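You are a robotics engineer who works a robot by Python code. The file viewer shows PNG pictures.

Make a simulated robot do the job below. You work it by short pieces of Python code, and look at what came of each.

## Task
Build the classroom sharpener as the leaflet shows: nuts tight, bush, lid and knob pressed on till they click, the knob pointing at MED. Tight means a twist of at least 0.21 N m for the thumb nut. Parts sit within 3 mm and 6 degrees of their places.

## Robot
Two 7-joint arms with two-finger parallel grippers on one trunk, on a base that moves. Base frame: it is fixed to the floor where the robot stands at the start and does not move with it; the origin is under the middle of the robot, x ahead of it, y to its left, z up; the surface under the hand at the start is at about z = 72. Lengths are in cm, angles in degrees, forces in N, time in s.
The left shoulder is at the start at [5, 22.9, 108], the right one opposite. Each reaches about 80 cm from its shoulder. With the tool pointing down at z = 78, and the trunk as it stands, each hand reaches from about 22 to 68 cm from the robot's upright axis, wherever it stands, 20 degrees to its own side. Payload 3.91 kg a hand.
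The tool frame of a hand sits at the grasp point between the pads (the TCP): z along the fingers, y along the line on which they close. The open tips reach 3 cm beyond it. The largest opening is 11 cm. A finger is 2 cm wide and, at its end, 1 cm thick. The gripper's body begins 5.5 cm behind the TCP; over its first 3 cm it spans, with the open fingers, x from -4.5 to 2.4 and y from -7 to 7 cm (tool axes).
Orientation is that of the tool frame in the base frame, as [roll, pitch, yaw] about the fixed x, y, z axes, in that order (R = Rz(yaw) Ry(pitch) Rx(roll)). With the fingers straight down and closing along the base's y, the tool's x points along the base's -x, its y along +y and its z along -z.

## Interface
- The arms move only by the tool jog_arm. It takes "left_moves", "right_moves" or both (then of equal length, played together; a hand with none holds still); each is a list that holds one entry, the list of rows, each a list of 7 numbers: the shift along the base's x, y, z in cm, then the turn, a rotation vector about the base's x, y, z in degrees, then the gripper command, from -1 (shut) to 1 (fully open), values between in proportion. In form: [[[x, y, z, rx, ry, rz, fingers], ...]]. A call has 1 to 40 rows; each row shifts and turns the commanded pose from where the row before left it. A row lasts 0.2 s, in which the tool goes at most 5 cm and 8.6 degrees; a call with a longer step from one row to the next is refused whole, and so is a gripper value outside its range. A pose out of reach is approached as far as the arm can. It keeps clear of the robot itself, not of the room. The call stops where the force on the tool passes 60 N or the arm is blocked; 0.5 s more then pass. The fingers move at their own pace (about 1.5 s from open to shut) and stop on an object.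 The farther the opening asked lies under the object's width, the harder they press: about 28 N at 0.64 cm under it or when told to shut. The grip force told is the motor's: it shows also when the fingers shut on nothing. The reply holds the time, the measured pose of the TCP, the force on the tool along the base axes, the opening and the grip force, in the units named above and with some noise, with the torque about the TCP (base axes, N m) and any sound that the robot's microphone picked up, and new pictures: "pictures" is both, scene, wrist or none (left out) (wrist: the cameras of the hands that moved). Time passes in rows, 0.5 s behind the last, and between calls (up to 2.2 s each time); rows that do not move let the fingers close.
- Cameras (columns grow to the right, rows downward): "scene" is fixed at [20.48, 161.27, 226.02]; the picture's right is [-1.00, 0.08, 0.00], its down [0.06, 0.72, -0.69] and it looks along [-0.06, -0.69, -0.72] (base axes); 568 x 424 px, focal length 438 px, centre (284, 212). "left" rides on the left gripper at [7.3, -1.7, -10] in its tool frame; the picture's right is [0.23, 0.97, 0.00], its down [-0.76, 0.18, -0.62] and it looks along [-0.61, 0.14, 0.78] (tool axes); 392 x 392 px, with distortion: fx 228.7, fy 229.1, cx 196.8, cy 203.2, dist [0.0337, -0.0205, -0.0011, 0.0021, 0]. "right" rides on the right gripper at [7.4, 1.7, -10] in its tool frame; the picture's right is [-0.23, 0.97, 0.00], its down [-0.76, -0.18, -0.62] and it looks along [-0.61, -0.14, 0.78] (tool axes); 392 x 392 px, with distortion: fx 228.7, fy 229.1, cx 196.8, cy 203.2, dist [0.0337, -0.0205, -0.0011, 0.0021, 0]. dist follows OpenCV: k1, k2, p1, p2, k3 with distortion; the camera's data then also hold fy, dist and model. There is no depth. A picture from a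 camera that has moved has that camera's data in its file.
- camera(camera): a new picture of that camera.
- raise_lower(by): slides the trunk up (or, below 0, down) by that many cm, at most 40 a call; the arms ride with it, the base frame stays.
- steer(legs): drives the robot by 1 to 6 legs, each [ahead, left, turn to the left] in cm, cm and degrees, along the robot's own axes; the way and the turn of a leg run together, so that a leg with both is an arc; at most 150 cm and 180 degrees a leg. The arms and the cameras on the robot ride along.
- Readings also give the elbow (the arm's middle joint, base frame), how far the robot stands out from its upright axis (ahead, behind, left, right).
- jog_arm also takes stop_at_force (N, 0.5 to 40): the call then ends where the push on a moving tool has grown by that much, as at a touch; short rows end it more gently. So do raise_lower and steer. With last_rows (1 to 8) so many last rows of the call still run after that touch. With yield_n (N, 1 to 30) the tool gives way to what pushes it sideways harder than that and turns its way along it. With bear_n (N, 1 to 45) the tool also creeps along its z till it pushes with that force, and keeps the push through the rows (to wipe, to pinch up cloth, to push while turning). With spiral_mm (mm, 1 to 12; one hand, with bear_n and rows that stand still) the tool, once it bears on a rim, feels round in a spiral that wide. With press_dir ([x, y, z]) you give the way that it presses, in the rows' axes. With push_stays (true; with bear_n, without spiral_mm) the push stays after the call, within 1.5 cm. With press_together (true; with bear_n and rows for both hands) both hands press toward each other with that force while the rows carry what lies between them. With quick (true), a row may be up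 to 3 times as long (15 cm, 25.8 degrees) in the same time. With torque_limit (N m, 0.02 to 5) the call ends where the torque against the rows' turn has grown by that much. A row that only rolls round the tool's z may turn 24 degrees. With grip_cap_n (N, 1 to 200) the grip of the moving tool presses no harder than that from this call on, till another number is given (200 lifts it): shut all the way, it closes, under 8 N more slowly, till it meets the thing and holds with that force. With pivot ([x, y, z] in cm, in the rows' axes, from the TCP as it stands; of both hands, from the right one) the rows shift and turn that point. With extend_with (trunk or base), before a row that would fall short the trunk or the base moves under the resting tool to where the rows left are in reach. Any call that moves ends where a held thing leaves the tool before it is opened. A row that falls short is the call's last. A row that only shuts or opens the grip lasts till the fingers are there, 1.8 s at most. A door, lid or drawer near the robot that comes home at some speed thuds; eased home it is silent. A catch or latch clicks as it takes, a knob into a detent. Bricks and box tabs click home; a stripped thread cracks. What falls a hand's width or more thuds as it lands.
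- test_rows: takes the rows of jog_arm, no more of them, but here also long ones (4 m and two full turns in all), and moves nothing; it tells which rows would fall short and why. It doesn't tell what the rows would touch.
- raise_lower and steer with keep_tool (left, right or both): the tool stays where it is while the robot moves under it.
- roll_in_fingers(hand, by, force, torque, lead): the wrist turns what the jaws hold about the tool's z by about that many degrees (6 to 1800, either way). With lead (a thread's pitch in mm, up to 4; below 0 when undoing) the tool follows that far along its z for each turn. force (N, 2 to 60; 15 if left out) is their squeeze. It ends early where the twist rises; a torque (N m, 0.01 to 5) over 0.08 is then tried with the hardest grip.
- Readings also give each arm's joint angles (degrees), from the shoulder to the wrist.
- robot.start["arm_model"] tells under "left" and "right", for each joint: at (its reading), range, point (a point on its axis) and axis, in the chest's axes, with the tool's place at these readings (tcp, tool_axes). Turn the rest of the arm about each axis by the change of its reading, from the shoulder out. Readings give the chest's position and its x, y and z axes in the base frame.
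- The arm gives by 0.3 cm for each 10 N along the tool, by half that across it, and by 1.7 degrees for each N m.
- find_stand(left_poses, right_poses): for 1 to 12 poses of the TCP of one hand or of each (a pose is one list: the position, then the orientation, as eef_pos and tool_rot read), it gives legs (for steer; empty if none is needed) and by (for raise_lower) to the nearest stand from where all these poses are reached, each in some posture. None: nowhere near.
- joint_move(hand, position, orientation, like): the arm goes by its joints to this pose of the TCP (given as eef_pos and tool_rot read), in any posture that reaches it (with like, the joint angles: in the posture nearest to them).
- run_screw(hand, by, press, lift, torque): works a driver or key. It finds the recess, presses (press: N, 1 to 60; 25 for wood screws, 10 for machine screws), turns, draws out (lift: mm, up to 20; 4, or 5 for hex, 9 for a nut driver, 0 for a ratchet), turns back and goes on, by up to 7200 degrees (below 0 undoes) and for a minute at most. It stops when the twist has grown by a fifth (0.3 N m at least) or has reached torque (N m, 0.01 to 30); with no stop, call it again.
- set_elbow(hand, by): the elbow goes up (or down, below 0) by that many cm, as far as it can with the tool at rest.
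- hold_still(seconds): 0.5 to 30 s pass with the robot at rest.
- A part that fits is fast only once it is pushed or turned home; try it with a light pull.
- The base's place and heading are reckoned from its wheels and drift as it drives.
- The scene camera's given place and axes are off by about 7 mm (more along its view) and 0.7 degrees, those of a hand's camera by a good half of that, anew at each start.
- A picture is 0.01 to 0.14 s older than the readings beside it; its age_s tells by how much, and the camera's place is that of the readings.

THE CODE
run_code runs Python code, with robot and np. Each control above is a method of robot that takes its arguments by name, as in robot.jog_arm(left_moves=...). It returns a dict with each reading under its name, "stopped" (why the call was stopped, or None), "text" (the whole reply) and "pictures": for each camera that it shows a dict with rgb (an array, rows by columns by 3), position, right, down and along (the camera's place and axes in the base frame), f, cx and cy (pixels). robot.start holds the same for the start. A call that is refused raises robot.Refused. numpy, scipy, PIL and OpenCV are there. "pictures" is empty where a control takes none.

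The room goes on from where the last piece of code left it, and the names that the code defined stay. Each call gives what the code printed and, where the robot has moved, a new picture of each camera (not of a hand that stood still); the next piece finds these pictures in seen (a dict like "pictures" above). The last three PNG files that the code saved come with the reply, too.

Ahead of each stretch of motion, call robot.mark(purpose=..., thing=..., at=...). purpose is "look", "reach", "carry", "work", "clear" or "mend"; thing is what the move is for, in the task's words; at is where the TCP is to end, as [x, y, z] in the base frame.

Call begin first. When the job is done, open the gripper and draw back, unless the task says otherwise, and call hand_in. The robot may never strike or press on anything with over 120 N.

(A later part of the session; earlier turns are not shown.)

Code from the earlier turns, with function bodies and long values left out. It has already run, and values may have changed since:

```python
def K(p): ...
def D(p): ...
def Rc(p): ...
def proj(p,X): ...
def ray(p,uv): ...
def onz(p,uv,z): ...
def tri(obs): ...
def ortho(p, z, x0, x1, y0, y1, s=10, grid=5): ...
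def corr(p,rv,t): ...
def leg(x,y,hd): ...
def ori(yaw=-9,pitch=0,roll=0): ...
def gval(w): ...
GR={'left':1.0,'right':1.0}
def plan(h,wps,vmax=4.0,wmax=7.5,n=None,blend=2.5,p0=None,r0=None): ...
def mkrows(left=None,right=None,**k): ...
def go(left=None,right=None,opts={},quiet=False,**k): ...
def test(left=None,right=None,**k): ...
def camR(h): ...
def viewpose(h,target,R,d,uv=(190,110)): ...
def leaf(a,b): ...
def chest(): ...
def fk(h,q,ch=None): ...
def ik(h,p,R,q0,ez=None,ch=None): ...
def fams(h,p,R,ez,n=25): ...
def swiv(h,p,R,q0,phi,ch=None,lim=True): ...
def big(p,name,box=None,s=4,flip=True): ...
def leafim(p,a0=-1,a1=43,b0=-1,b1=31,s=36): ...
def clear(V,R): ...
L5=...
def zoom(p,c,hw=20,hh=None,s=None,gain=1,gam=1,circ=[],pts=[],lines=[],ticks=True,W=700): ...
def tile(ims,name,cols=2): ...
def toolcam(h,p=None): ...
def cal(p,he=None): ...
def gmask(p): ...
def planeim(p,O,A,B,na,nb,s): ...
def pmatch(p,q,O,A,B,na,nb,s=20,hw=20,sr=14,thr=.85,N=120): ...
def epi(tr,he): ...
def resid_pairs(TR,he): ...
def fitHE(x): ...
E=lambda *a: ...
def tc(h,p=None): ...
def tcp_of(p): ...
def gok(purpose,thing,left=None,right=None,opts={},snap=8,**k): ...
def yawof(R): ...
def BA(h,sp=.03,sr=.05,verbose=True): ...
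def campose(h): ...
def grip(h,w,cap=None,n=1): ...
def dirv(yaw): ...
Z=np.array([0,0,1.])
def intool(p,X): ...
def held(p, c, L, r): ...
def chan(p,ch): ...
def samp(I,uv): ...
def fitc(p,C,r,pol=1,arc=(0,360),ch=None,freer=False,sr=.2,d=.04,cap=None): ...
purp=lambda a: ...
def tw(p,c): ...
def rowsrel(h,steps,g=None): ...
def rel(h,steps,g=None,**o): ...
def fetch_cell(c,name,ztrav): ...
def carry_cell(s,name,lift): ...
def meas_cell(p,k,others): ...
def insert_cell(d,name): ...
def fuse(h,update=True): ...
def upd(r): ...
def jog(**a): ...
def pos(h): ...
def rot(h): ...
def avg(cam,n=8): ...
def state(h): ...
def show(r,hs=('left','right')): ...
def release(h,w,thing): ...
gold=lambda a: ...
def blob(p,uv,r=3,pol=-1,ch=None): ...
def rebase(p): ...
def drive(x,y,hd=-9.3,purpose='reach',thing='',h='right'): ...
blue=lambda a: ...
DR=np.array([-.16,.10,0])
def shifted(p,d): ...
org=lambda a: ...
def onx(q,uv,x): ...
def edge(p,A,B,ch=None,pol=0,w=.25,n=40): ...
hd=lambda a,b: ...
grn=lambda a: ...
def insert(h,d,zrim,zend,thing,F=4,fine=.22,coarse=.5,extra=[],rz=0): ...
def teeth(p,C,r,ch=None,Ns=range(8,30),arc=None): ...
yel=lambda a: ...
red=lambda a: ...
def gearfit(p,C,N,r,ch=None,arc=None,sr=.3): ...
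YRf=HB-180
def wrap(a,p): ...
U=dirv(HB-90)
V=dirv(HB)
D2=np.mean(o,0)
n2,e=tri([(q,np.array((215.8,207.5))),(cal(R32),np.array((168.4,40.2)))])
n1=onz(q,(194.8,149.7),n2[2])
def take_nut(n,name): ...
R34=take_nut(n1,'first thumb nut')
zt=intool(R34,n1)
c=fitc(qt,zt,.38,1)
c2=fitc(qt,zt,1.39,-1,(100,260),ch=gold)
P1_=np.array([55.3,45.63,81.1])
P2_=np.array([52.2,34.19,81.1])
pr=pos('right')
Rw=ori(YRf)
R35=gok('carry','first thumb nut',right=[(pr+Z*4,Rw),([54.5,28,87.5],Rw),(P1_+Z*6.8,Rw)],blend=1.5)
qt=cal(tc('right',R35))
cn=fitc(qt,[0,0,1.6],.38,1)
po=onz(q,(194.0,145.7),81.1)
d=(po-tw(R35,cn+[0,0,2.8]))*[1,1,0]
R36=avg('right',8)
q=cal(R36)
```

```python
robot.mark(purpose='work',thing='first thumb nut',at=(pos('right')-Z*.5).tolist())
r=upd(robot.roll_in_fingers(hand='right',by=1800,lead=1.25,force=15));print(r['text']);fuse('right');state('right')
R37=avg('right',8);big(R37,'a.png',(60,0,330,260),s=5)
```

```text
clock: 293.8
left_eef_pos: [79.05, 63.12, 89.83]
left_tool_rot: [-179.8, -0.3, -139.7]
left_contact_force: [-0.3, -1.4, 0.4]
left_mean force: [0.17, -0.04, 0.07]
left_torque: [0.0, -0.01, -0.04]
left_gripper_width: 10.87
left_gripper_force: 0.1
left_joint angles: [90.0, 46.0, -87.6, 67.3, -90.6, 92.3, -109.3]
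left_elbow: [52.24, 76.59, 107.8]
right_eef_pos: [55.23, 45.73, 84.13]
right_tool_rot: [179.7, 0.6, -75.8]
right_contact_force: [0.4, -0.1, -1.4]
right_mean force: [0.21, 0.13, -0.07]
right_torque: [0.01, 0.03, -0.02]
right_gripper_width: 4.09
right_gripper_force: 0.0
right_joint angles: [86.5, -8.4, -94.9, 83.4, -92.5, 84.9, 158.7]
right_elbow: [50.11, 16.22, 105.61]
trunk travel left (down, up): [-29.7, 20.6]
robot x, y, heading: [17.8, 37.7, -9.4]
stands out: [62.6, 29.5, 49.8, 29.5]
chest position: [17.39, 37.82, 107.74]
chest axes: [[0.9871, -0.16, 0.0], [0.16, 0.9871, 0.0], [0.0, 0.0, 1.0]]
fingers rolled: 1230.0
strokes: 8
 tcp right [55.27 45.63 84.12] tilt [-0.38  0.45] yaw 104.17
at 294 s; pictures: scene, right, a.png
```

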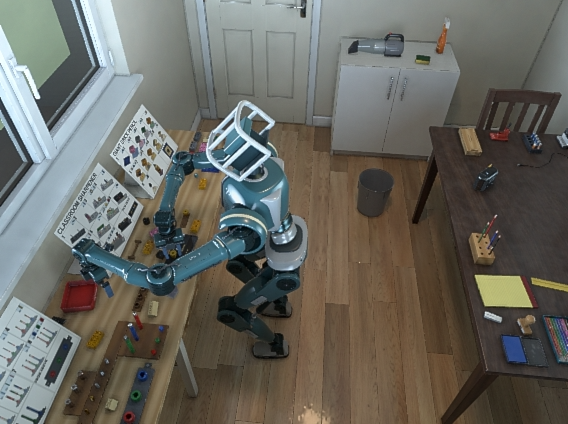

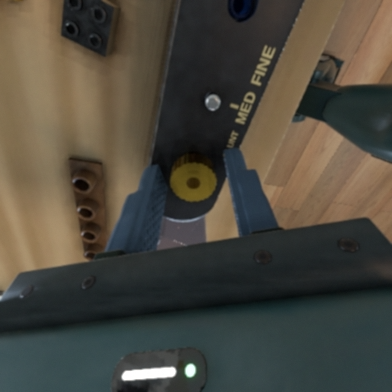

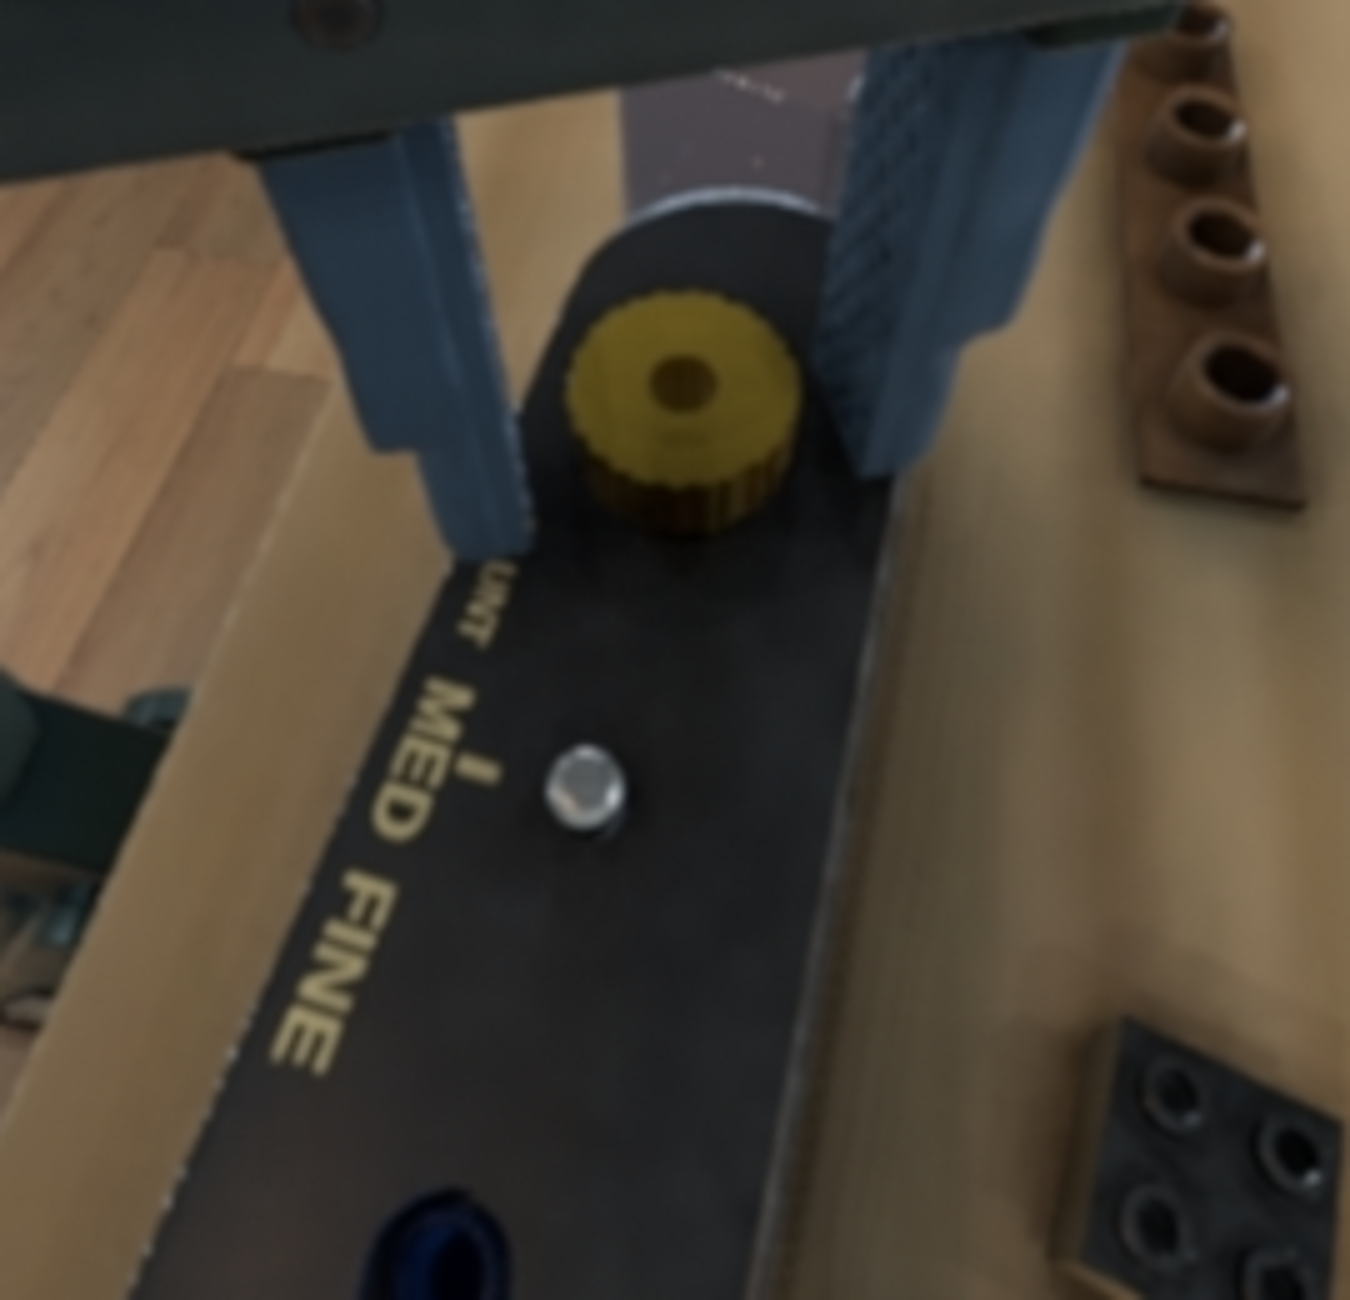

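```python
print(r['stopped'],[k for k in r if k not in robot.start])
def nutz(p,post):
    q=cal(p);qt=cal(tc('right',p));c=fitc(qt,[0,0,1.6],.38,1,sr=.3);uv=proj(qt,c);d_=ray(q,uv);t=((post-q['position'])[:2]@d_[:2])/(d_[:2]@d_[:2]);return (q['position']+t*d_).round(2),c.round(2)
po=np.array([55.24,45.55,0]);print(nutz(R36,po),nutz(R37,po))
q=cal(R37);print(onz(q,(212.7,102.3),80.4),(P2_+7.8*V).round(2))
for a,b in(((178,10),(152,160)),):
    A,B,e=edge(q,onz(q,a,79.7),onz(q,b,79.7));print(A.round(2),B.round(2),hd(A,B).round(2),e.round(3))
top=nutz(R37,po)[0]
tile([zoom(q,(193,170),35,gain=3,gam=.8,circ=[(top,1.39),([*top[:2],79.8],.8,(255,0,0))]),zoom(cal(R36),(193,170),35,gain=3,gam=.8)],'a.png')
```

```text
None ['left_mean force', 'right_mean force', 'fingers rolled', 'strokes']
(array([55.21, 45.57, 83.01]), array([ 0.03, -0.01,  1.6 ])) (array([55.28, 45.55, 82.73]), array([-0.03, -0.03,  1.6 ]))
[54.208568   41.64128552 80.4       ] [54.26 41.71 81.1 ]
[56.08 37.71 79.7 ] [58.2  45.68 79.7 ] 75.1 0.004
at 294 s; pictures: a.png
```

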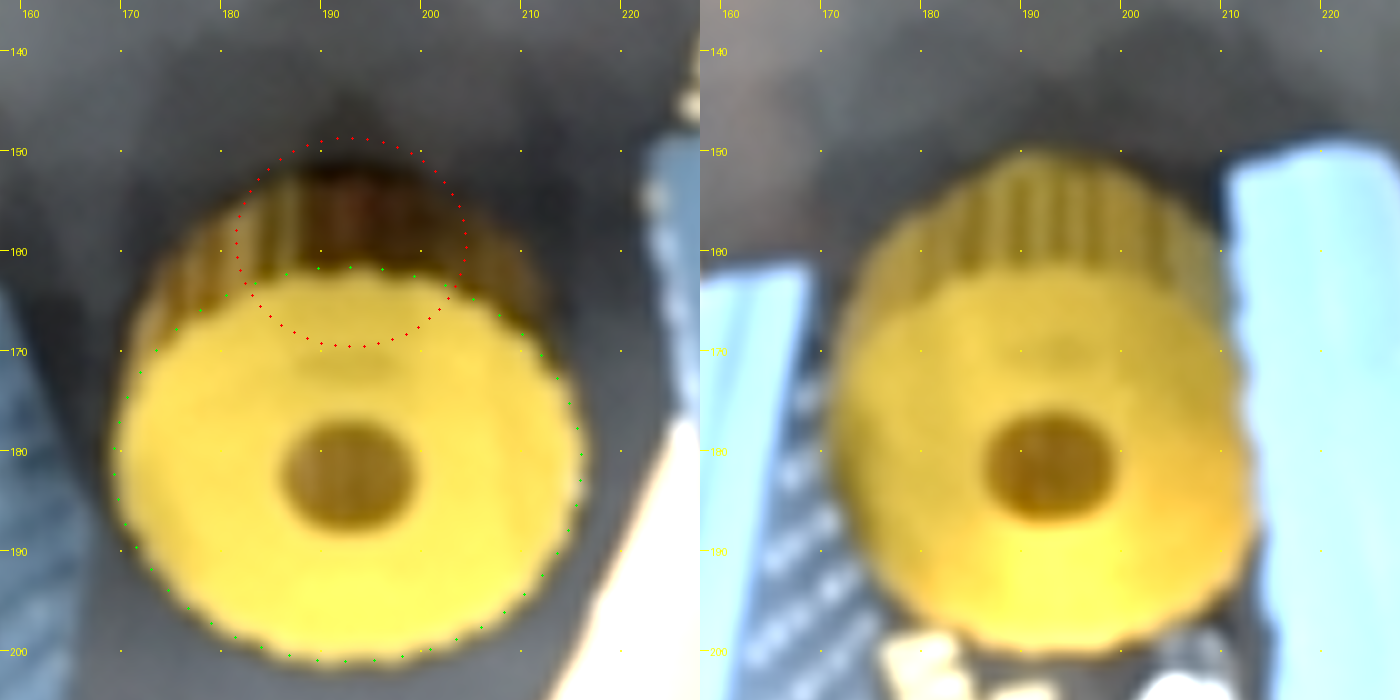

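```python
robot.mark(purpose='work',thing='first thumb nut',at=(pos('right')-Z*.15).tolist())
r=upd(robot.roll_in_fingers(hand='right',by=900,lead=1.25,force=15));show(r,['right']);print(r['text'].splitlines()[-4:]);fuse('right');state('right')
R38=avg('right',8);print(nutz(R38,po))
```

```text
t=331.4 stopped=it turns too hard, or the strokes slip, at about 0.40 N m
 right: p=[55.37, 45.63, 83.96] F=[-0.1, 0.8, 0.8] T=[0.01, 0.01, 0.02] w=4.13 g=0.1 q=[88.2, -8.8, -96.8, 83.1, -90.4, 83.3, -84.9] meanF=[0.03, 0.05, 0.12]
 fingers rolled: 236.0
 strokes: 5
['chest axes: [[0.9871, -0.16, 0.0], [0.16, 0.9871, 0.0], [0.0, 0.0, 1.0]]', 'fingers rolled: 236.0', 'strokes: 5', 'stopped: it turns too hard, or the strokes slip, at about 0.40 N m']
 tcp right [55.28 45.59 83.96] tilt [-0.59  0.16] yaw -12.33
(array([55.26, 45.59, 82.64]), array([-0.17, -0.05,  1.6 ]))
at 331 s; pictures: scene, right
```

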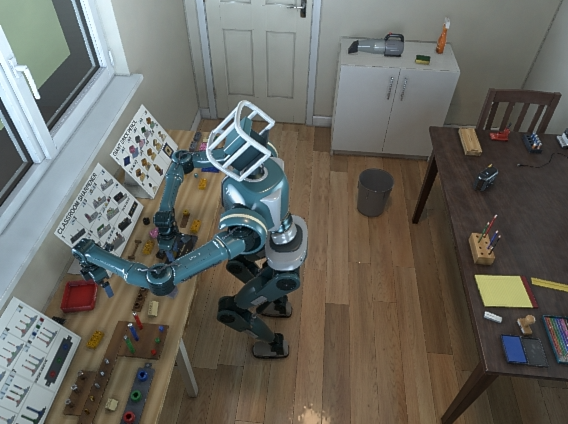

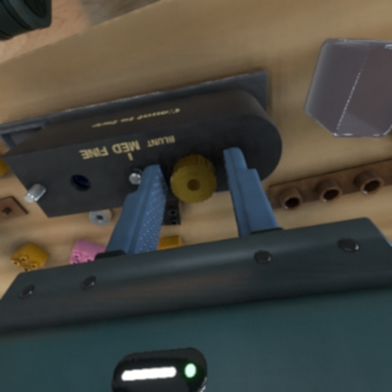

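```python
q=cal(R38);print([l for l in r['text'].splitlines() if 'sound' in l or 'hear' in l])
c1=np.array([60.02,50.46,73.05])+DR+D2
tile([zoom(q,(45,190),35,gain=1.6,circ=[(P2_,.3),(P2_+3.27*V-Z*1.3,.72)]),zoom(q,(200,120),90,gain=1.8,lines=[[c1-6.75*U-V*26,c1-6.75*U,c1]])],'a.png')
print(onz(q,(30,198),81.1))
```

```text
[]
[52.26782092 34.2921676  81.1       ]
at 331 s; pictures: a.png
```

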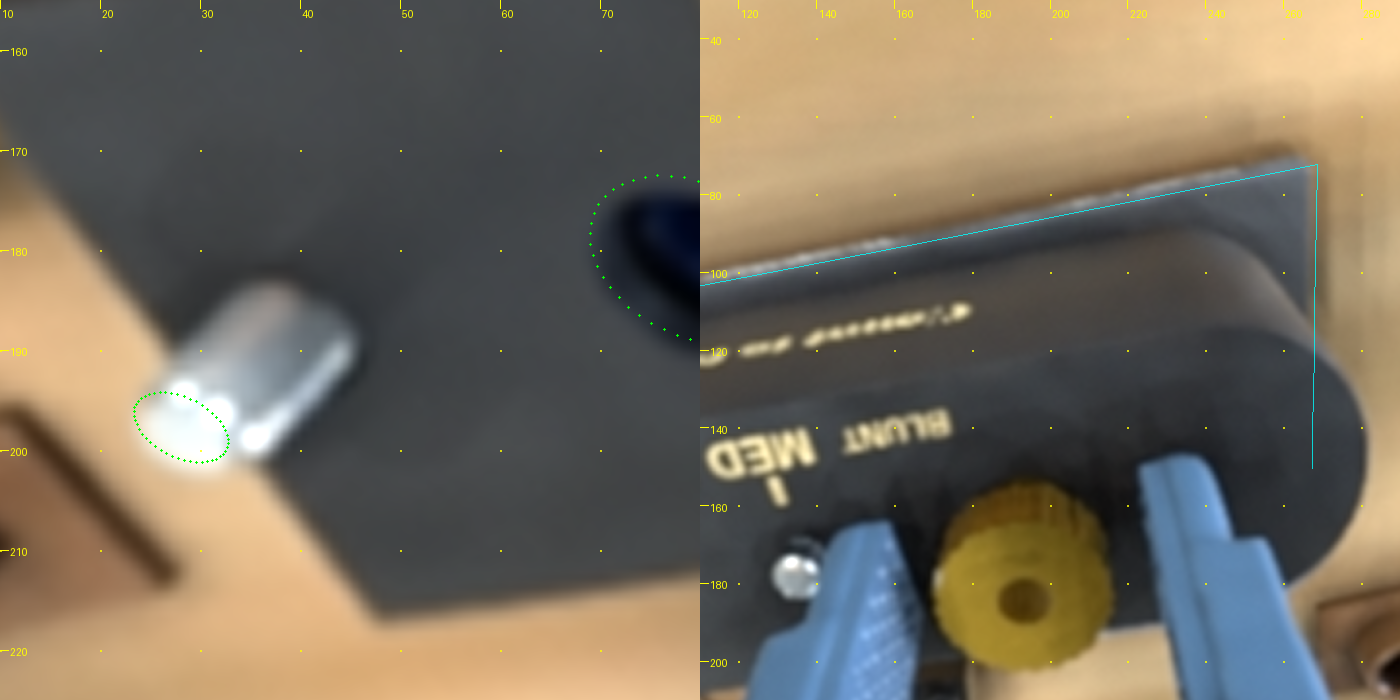

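```python
GR['right']=gval(4.1);YN=-15;Rn=ori(YN);pr=pos('right');g=np.array([53.5,14.66,76.7])
R39=gok('reach','second thumb nut',right=[(pr+Z*3.2,Rn,gval(4.2)),([54,28,87],Rn,gval(4.2)),(g+Z*4,Rn,gval(4.2)),(g,Rn,gval(4.0))],blend=1.3,vmax=3.6)
qt=cal(tc('right',R39));zt=intool(R39,n2);c=fitc(qt,zt,.38,1);print(zt,c)
tile([zoom(qt,(193,178),35,gain=1.5,circ=[(c,.38),(c,1.39),([0,0,zt[2]],.1,(255,0,0))])],'a.png')
```

```text
t=334.7 stopped=None
 right: p=[53.5, 14.6, 76.69] F=[0.4, 0.4, -0.3] T=[0.01, 0.03, 0.01] w=4.01 g=0.0 q=[83.1, 45.5, -104.8, 113.7, -102.8, 74.2, -103.7]
 cam-tcp right [53.56 14.58 76.64] tilt [ 0.05 -0.16] yaw -14.77 | aim [53.5  14.66 76.7 ]
[0.07676401 0.06975721 1.58450294] [0.02279922 0.05650246 1.58450294]
at 335 s; pictures: scene, right, a.png
```

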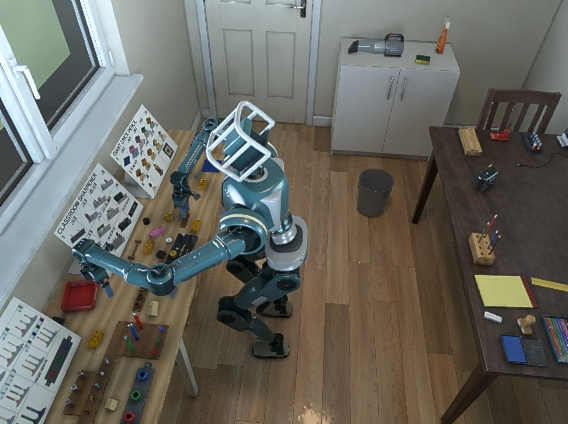

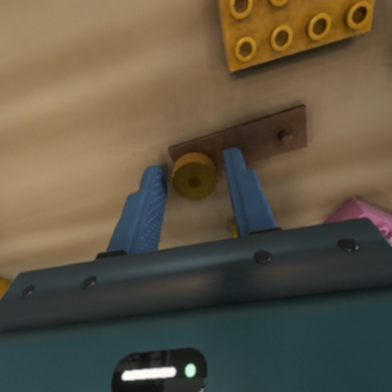

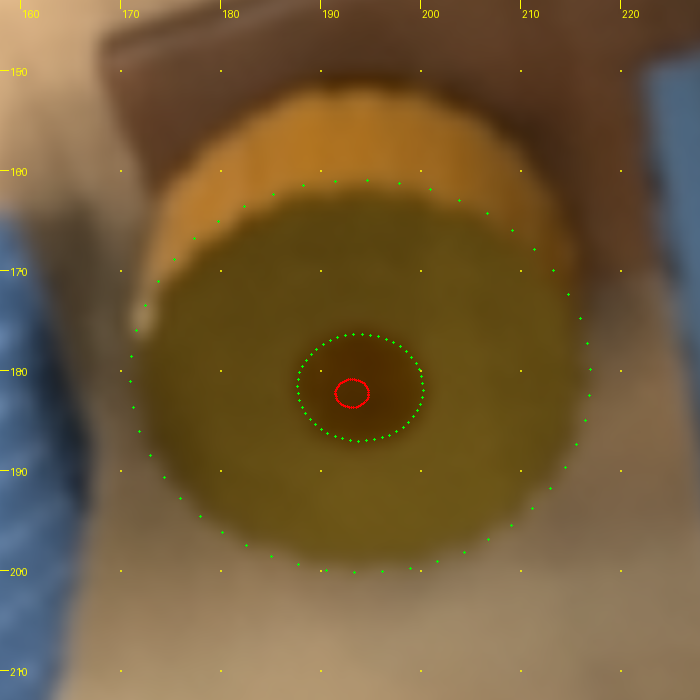

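```python
robot.mark(purpose='reach',thing='second thumb nut',at=pos('right').tolist())
grip('right',0,cap=20);pr=pos('right')
R40=gok('carry','second thumb nut',right=[(pr+Z*4,Rn),([52.6,26,87.5],Rn),(P2_+Z*6.8,Rn)],blend=1.5)
q=cal(R40);qt=cal(tc('right',R40));cn=fitc(qt,[0,0,1.6],.38,1);print(cn)
tile([zoom(q,(193,160),40,gain=1.5,circ=[(P2_,.3),(tw(R40,cn),.38,(255,0,0)),(tw(R40,cn),1.39,(255,0,0))]),zoom(q,(193,145),10,gain=1.2,circ=[(P2_,.3)])],'a.png')
```

```text
t=335.7 stopped=None
 right: p=[53.5, 14.61, 76.7] F=[0.9, -0.3, 0.7] T=[0.02, -0.01, 0.0] w=2.74 g=17.4 q=[83.1, 45.5, -104.8, 113.7, -102.8, 74.1, -103.7] meanF=[-0.25, 0.19, -0.2]
t=337.9 stopped=None
 right: p=[52.11, 34.27, 87.88] F=[-1.0, 0.7, -0.5] T=[0.03, -0.03, 0.02] w=2.73 g=17.6 q=[91.9, 13.2, -93.7, 108.7, -89.4, 86.4, -78.8]
 cam-tcp right [52.15 34.29 87.89] tilt [ 0.09 -0.13] yaw -14.92 | aim [52.2  34.19 87.9 ]
[2.08079004e-02 8.39052200e-04 1.60000000e+00]
at 338 s; pictures: scene, right, a.png
```

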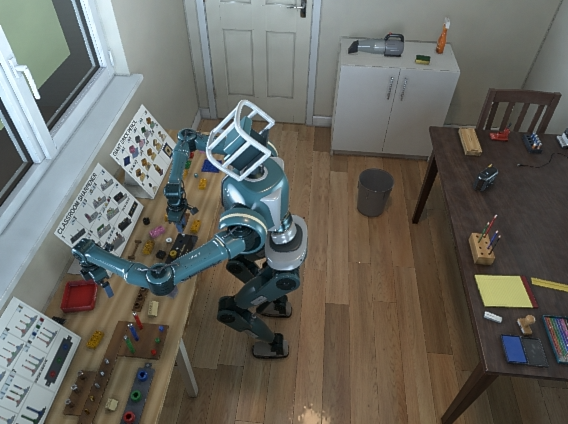

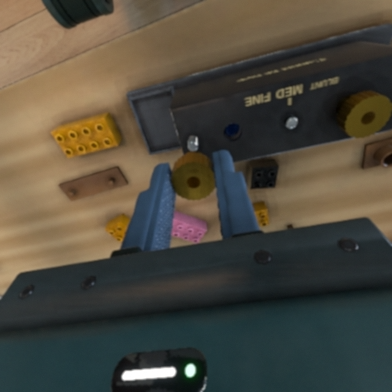

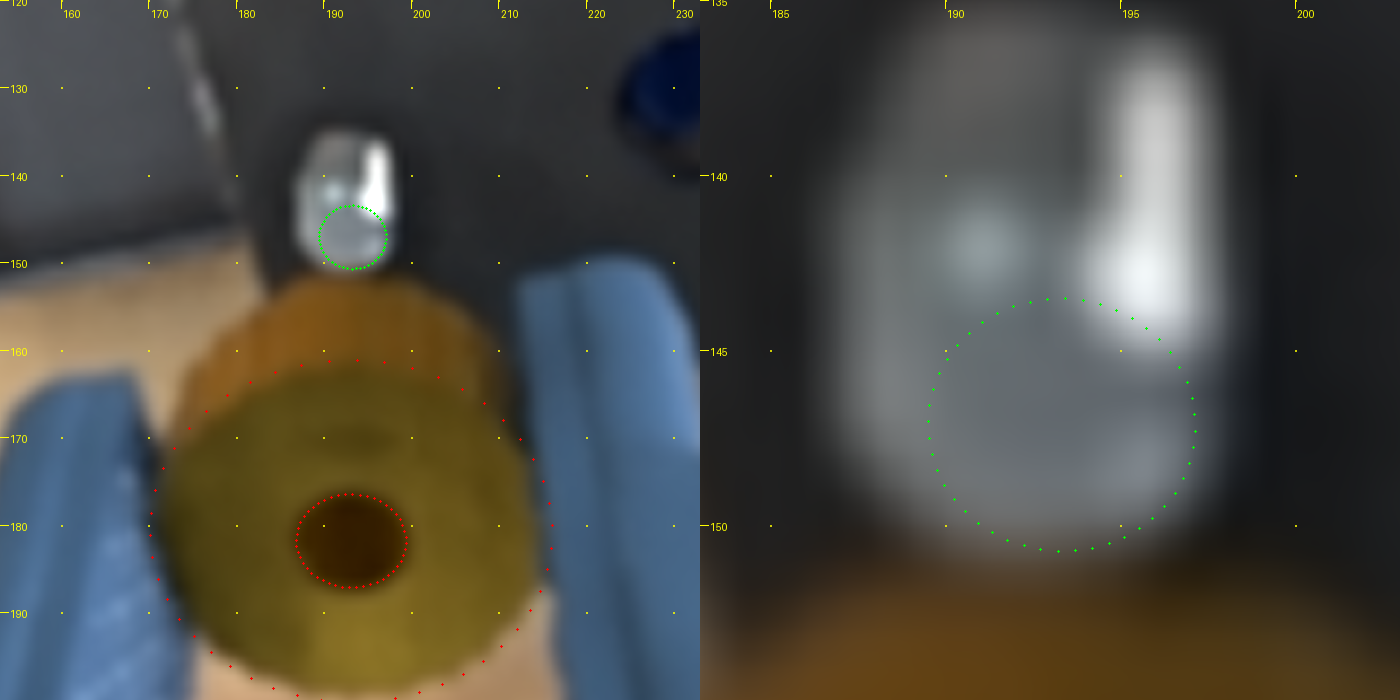

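```python
po2=onz(q,(192.4,146.7),81.1);d=(po2-tw(R40,cn+[0,0,2.8]))*[1,1,0];print(po2,d)
insert('right',d,85.5,84.6,'second thumb nut',F=3.5,coarse=.4,fine=.2,extra=[85.1])
R41=avg('right',8);print(nutz(R41,po2))
```

```text
[52.13005747 34.14415569 81.1       ] [-0.01196704 -0.14096979 -0.        ]
t=341.2 stopped=stopped in row 14 (right hand): the force on the tool changed by as much as was asked; the commanded pose now lies on the row's line, as far along as the tool got
 right: p=[52.17, 34.01, 84.6] F=[-0.5, -0.3, 0.0] T=[0.01, -0.01, -0.01] w=2.73 g=17.5 q=[91.0, 13.0, -98.0, 108.5, -91.7, 82.4, -78.8]
 tcp right [52.2  34.1  84.58] tilt [ 0.08 -0.12] yaw -14.79
(array([52.11, 34.11, 83.07]), array([ 0.03, -0.02,  1.6 ]))
at 341 s; pictures: scene, right
```

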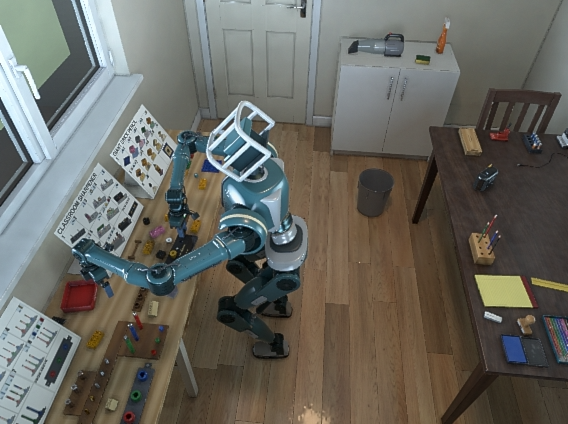

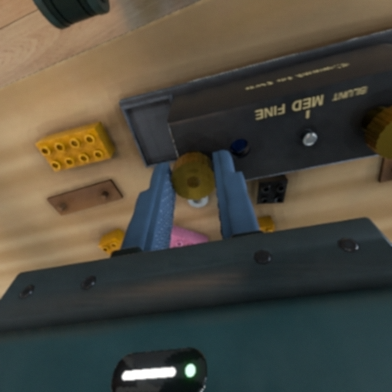

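```python
robot.mark(purpose='work',thing='second thumb nut',at=[52.2,34.1,84.2])
r=upd(robot.roll_in_fingers(hand='right',by=1800,lead=1.25,force=15)); fuse('right')
print(r['text'])
```

```text
clock: 399.3
left_eef_pos: [79.05, 63.12, 89.83]
left_tool_rot: [-179.8, -0.3, -139.7]
left_contact_force: [0.6, -0.6, -0.6]
left_mean force: [-0.16, 0.09, 0.04]
left_torque: [0.01, 0.01, 0.03]
left_gripper_width: 10.87
left_gripper_force: 0.1
left_joint angles: [90.7, 46.0, -88.3, 67.3, -90.1, 92.3, -109.4]
left_elbow: [51.92, 76.87, 107.85]
right_eef_pos: [52.03, 34.18, 84.15]
right_tool_rot: [-179.7, -0.2, -65.7]
right_contact_force: [-0.2, 0.3, 0.9]
right_mean force: [0.22, 0.1, 0.03]
right_torque: [0.0, -0.01, 0.01]
right_gripper_width: 4.22
right_gripper_force: 0.1
right_joint angles: [74.6, 13.1, -82.9, 108.7, -103.5, 98.0, 150.2]
right_elbow: [47.06, 4.93, 99.49]
trunk travel left (down, up): [-29.5, 20.8]
robot x, y, heading: [17.8, 37.7, -9.4]
stands out: [62.6, 29.5, 49.7, 33.3]
chest position: [17.5, 37.86, 107.25]
chest axes: [[0.9871, -0.16, 0.0], [0.16, 0.9871, 0.0], [0.0, 0.0, 1.0]]
fingers rolled: 1130.0
strokes: 7
at 399 s; pictures: scene, right
```

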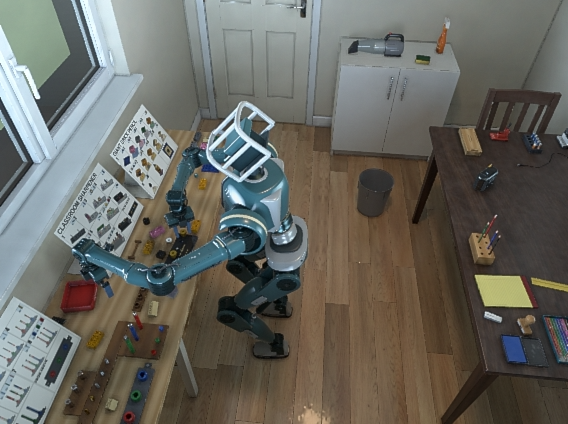

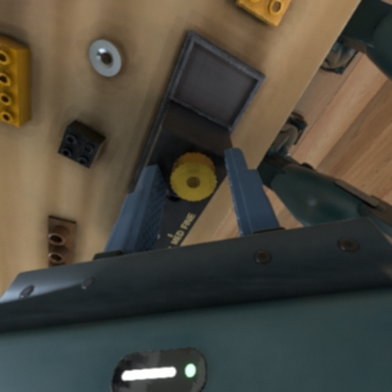

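```python
print(r.get('stopped'))
robot.mark(purpose='work',thing='second thumb nut',at=[52.1,34.15,84.1])
r=upd(robot.roll_in_fingers(hand='right',by=900,lead=1.25,force=15)); fuse('right')
print(r['text'])
```

```text
None
clock: 455.6
left_eef_pos: [79.05, 63.12, 89.83]
left_tool_rot: [-179.8, -0.3, -139.7]
left_contact_force: [0.1, 0.2, 0.0]
left_mean force: [0.11, 0.04, 0.04]
left_torque: [0.02, 0.01, 0.0]
left_gripper_width: 10.87
left_gripper_force: 0.1
left_joint angles: [90.7, 46.0, -88.3, 67.3, -90.1, 92.3, -109.4]
left_elbow: [51.92, 76.87, 107.85]
right_eef_pos: [52.09, 34.13, 83.98]
right_tool_rot: [179.9, 0.6, 91.9]
right_contact_force: [0.3, -0.2, 0.9]
right_mean force: [0.01, -0.02, -0.17]
right_torque: [0.03, -0.01, 0.01]
right_gripper_width: 4.21
right_gripper_force: 0.1
right_joint angles: [82.2, 13.2, -90.5, 108.2, -98.0, 90.8, -6.0]
right_elbow: [47.68, 4.14, 103.1]
trunk travel left (down, up): [-29.4, 20.9]
robot x, y, heading: [17.8, 37.7, -9.4]
stands out: [62.6, 29.5, 49.7, 32.8]
chest position: [17.5, 37.86, 107.25]
chest axes: [[0.9871, -0.16, 0.0], [0.16, 0.9871, 0.0], [0.0, 0.0, 1.0]]
fingers rolled: 443.0
strokes: 7
stopped: it turns too hard, or the strokes slip, at about 0.45 N m
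at 456 s; pictures: scene, right
```

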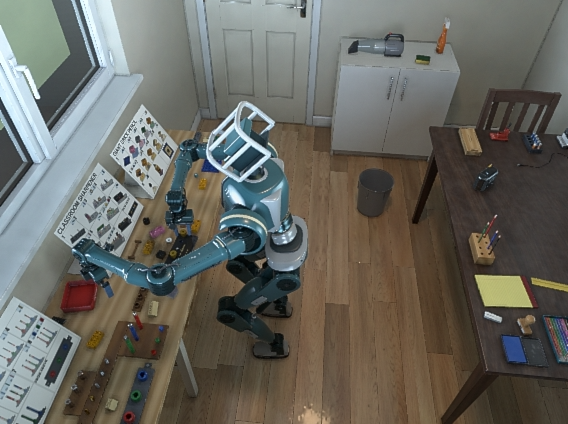

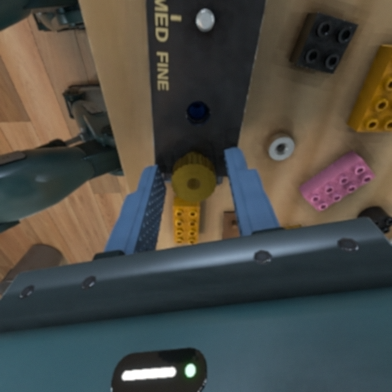

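```python
GR['right']=gval(4.2)
N2=avg('right',6)
import inspect
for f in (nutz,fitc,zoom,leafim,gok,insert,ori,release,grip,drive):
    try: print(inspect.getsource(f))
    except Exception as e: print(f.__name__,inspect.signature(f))
print(pos('right'),yawof(rot('right')))
print(nutz(N2,po2))
big(N2,'n2.png',(100,0,392,292),4)
a=leafim(L5,10,42,0,12,45)
print(type(a))
```

```text
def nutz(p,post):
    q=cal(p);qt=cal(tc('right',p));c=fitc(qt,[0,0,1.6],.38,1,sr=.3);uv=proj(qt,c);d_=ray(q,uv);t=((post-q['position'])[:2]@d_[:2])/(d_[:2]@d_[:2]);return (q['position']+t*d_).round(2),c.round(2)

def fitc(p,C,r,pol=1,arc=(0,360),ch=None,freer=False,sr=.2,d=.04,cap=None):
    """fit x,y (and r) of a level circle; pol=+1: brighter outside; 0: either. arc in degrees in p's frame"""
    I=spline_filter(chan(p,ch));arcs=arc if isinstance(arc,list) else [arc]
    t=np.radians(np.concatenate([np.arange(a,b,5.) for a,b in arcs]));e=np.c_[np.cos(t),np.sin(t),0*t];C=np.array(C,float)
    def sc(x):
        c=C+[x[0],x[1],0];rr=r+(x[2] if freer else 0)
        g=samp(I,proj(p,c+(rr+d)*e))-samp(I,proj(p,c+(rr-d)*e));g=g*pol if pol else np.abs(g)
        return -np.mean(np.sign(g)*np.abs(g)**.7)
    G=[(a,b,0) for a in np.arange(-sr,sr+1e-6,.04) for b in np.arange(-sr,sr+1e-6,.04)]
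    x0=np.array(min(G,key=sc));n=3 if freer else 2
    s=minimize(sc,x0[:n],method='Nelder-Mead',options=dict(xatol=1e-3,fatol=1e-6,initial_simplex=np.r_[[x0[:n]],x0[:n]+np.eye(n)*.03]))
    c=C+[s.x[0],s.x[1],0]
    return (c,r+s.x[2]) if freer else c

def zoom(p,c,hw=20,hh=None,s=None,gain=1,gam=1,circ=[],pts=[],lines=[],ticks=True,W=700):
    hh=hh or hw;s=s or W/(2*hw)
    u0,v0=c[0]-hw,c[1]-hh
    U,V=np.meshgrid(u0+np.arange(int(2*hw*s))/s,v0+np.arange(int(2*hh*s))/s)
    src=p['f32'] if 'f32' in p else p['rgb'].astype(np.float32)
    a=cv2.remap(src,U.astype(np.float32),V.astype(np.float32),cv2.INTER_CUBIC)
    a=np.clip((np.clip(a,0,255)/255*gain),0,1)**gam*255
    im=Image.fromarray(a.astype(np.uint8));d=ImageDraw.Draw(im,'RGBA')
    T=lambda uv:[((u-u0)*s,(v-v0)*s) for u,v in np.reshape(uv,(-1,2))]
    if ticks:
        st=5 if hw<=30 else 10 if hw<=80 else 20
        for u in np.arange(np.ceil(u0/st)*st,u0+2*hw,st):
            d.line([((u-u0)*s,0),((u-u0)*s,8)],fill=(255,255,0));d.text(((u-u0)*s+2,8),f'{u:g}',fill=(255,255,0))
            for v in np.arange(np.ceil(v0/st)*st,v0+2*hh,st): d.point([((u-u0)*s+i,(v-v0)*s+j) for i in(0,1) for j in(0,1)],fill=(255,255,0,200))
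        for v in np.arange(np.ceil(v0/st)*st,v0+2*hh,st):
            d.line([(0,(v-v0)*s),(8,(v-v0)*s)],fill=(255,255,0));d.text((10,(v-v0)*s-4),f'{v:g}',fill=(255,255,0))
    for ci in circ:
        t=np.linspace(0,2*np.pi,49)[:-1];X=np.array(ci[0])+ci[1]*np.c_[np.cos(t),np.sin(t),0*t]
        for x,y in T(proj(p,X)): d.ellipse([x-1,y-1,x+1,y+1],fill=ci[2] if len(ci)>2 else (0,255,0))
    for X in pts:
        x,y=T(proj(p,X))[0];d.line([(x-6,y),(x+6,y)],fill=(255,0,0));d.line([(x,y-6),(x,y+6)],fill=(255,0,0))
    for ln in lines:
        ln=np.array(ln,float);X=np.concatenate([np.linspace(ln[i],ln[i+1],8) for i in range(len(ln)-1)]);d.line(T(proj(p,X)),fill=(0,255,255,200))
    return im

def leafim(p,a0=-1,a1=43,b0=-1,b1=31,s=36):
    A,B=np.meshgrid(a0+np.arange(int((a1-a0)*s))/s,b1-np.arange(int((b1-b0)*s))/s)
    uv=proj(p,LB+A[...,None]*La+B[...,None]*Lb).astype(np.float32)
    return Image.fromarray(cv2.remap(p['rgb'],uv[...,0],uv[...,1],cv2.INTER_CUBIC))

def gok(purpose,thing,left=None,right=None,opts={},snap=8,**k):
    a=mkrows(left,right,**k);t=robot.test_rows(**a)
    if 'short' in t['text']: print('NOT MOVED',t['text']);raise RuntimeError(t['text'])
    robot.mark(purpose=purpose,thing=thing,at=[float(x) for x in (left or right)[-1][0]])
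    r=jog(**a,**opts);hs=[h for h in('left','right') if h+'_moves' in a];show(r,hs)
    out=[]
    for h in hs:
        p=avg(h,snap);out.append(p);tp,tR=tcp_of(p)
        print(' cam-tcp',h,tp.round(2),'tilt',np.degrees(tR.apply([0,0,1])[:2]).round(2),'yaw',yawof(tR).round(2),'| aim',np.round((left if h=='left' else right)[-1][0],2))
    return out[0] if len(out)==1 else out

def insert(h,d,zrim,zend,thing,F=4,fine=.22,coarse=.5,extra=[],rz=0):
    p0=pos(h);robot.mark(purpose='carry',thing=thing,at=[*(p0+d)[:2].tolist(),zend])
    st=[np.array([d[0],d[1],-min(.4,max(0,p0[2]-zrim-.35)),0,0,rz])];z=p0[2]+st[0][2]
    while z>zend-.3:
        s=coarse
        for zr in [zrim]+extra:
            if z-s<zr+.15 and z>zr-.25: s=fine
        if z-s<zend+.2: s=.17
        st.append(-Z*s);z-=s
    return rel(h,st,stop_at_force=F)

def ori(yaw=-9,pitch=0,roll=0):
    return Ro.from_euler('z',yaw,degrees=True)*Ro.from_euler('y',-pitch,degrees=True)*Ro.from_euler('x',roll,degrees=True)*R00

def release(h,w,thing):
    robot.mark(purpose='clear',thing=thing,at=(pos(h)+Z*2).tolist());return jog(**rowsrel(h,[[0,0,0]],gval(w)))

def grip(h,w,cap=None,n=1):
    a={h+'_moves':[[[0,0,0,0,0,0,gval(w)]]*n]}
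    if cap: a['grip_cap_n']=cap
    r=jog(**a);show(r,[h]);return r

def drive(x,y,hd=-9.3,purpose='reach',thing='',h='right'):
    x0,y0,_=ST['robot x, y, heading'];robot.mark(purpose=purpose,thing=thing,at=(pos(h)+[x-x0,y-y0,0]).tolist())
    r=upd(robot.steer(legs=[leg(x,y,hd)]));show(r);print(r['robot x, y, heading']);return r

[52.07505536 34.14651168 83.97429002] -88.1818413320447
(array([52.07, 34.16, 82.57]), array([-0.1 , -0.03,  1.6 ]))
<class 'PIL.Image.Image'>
at 456 s; pictures: n2.png
```

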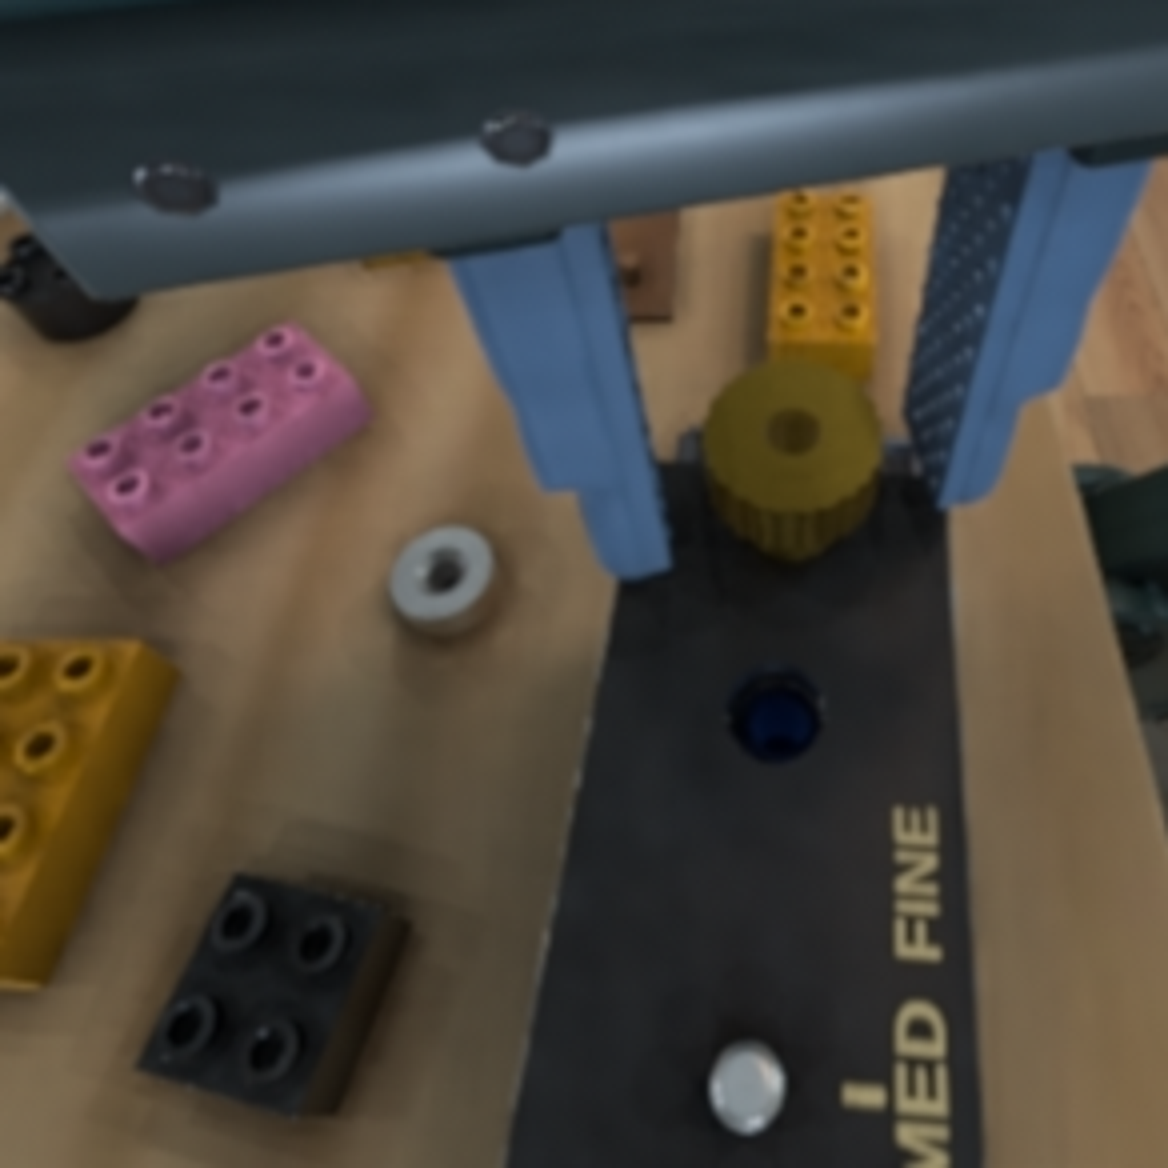

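```python
leafim(L5,10,42,0,12,46).save('lf.png')
leafim(L5,0,43,0,31,34).save('lf2.png')
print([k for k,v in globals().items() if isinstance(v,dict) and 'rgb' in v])
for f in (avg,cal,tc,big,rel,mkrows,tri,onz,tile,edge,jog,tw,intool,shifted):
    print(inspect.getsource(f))
```

```text
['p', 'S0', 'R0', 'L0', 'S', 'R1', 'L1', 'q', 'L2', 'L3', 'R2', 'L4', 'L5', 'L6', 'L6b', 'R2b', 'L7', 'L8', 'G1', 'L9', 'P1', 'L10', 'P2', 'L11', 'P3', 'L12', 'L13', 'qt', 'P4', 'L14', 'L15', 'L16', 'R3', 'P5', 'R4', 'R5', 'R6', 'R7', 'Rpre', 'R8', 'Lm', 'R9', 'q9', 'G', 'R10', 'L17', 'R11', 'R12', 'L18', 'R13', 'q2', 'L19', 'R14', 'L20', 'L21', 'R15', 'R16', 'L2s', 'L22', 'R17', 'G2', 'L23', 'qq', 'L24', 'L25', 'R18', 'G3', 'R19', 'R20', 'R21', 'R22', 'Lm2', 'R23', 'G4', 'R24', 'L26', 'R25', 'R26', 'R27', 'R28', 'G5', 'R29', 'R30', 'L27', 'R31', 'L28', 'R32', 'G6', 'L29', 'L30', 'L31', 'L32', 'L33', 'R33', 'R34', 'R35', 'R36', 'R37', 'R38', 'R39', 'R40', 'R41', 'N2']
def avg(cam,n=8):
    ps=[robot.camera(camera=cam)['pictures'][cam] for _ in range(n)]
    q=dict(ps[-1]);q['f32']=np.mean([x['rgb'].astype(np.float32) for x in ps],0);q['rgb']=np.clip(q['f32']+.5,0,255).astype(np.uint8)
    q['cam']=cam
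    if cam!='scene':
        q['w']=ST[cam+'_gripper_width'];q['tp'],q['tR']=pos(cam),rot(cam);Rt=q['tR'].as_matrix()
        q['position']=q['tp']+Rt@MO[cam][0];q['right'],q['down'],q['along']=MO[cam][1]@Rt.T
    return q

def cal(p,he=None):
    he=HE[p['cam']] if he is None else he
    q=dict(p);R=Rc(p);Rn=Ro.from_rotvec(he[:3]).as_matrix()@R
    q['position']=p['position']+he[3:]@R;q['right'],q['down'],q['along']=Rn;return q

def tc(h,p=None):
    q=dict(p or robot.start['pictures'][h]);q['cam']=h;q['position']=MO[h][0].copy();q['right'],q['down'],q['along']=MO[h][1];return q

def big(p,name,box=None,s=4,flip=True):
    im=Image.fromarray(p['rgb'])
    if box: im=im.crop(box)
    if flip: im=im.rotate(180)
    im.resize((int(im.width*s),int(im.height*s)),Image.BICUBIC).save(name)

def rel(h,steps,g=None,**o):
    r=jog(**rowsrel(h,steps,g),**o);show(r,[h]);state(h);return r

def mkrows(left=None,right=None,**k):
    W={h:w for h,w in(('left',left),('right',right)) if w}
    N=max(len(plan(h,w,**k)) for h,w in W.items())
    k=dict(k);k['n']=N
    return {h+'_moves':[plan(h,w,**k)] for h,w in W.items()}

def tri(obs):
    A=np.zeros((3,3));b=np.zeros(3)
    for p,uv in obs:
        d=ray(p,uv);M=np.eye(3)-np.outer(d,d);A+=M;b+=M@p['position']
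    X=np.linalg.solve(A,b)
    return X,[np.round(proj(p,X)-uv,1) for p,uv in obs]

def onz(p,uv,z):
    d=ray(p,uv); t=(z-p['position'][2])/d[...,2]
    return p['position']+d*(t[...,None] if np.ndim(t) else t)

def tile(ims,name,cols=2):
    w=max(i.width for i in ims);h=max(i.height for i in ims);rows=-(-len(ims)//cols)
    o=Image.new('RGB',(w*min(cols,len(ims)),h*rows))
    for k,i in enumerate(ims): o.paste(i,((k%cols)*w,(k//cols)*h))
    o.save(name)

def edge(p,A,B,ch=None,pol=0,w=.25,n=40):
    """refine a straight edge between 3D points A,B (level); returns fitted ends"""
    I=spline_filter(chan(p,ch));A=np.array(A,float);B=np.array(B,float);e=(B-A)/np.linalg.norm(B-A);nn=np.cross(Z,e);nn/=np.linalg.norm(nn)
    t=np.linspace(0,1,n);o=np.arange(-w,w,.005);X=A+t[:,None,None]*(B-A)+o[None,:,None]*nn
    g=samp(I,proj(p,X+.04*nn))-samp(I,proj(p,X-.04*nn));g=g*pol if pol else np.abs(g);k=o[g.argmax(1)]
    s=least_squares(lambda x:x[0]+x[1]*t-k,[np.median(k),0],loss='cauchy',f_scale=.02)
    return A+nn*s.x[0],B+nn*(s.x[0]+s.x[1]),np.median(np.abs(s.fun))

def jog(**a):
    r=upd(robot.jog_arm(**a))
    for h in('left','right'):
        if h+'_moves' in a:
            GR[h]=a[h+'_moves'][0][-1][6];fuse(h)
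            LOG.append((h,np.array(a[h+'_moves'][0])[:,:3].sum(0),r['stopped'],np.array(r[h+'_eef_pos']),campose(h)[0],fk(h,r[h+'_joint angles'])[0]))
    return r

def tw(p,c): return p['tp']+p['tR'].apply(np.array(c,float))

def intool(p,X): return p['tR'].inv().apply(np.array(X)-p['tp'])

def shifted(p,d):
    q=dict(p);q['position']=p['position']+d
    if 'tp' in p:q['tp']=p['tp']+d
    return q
at 456 s; pictures: lf.png, lf2.png
```

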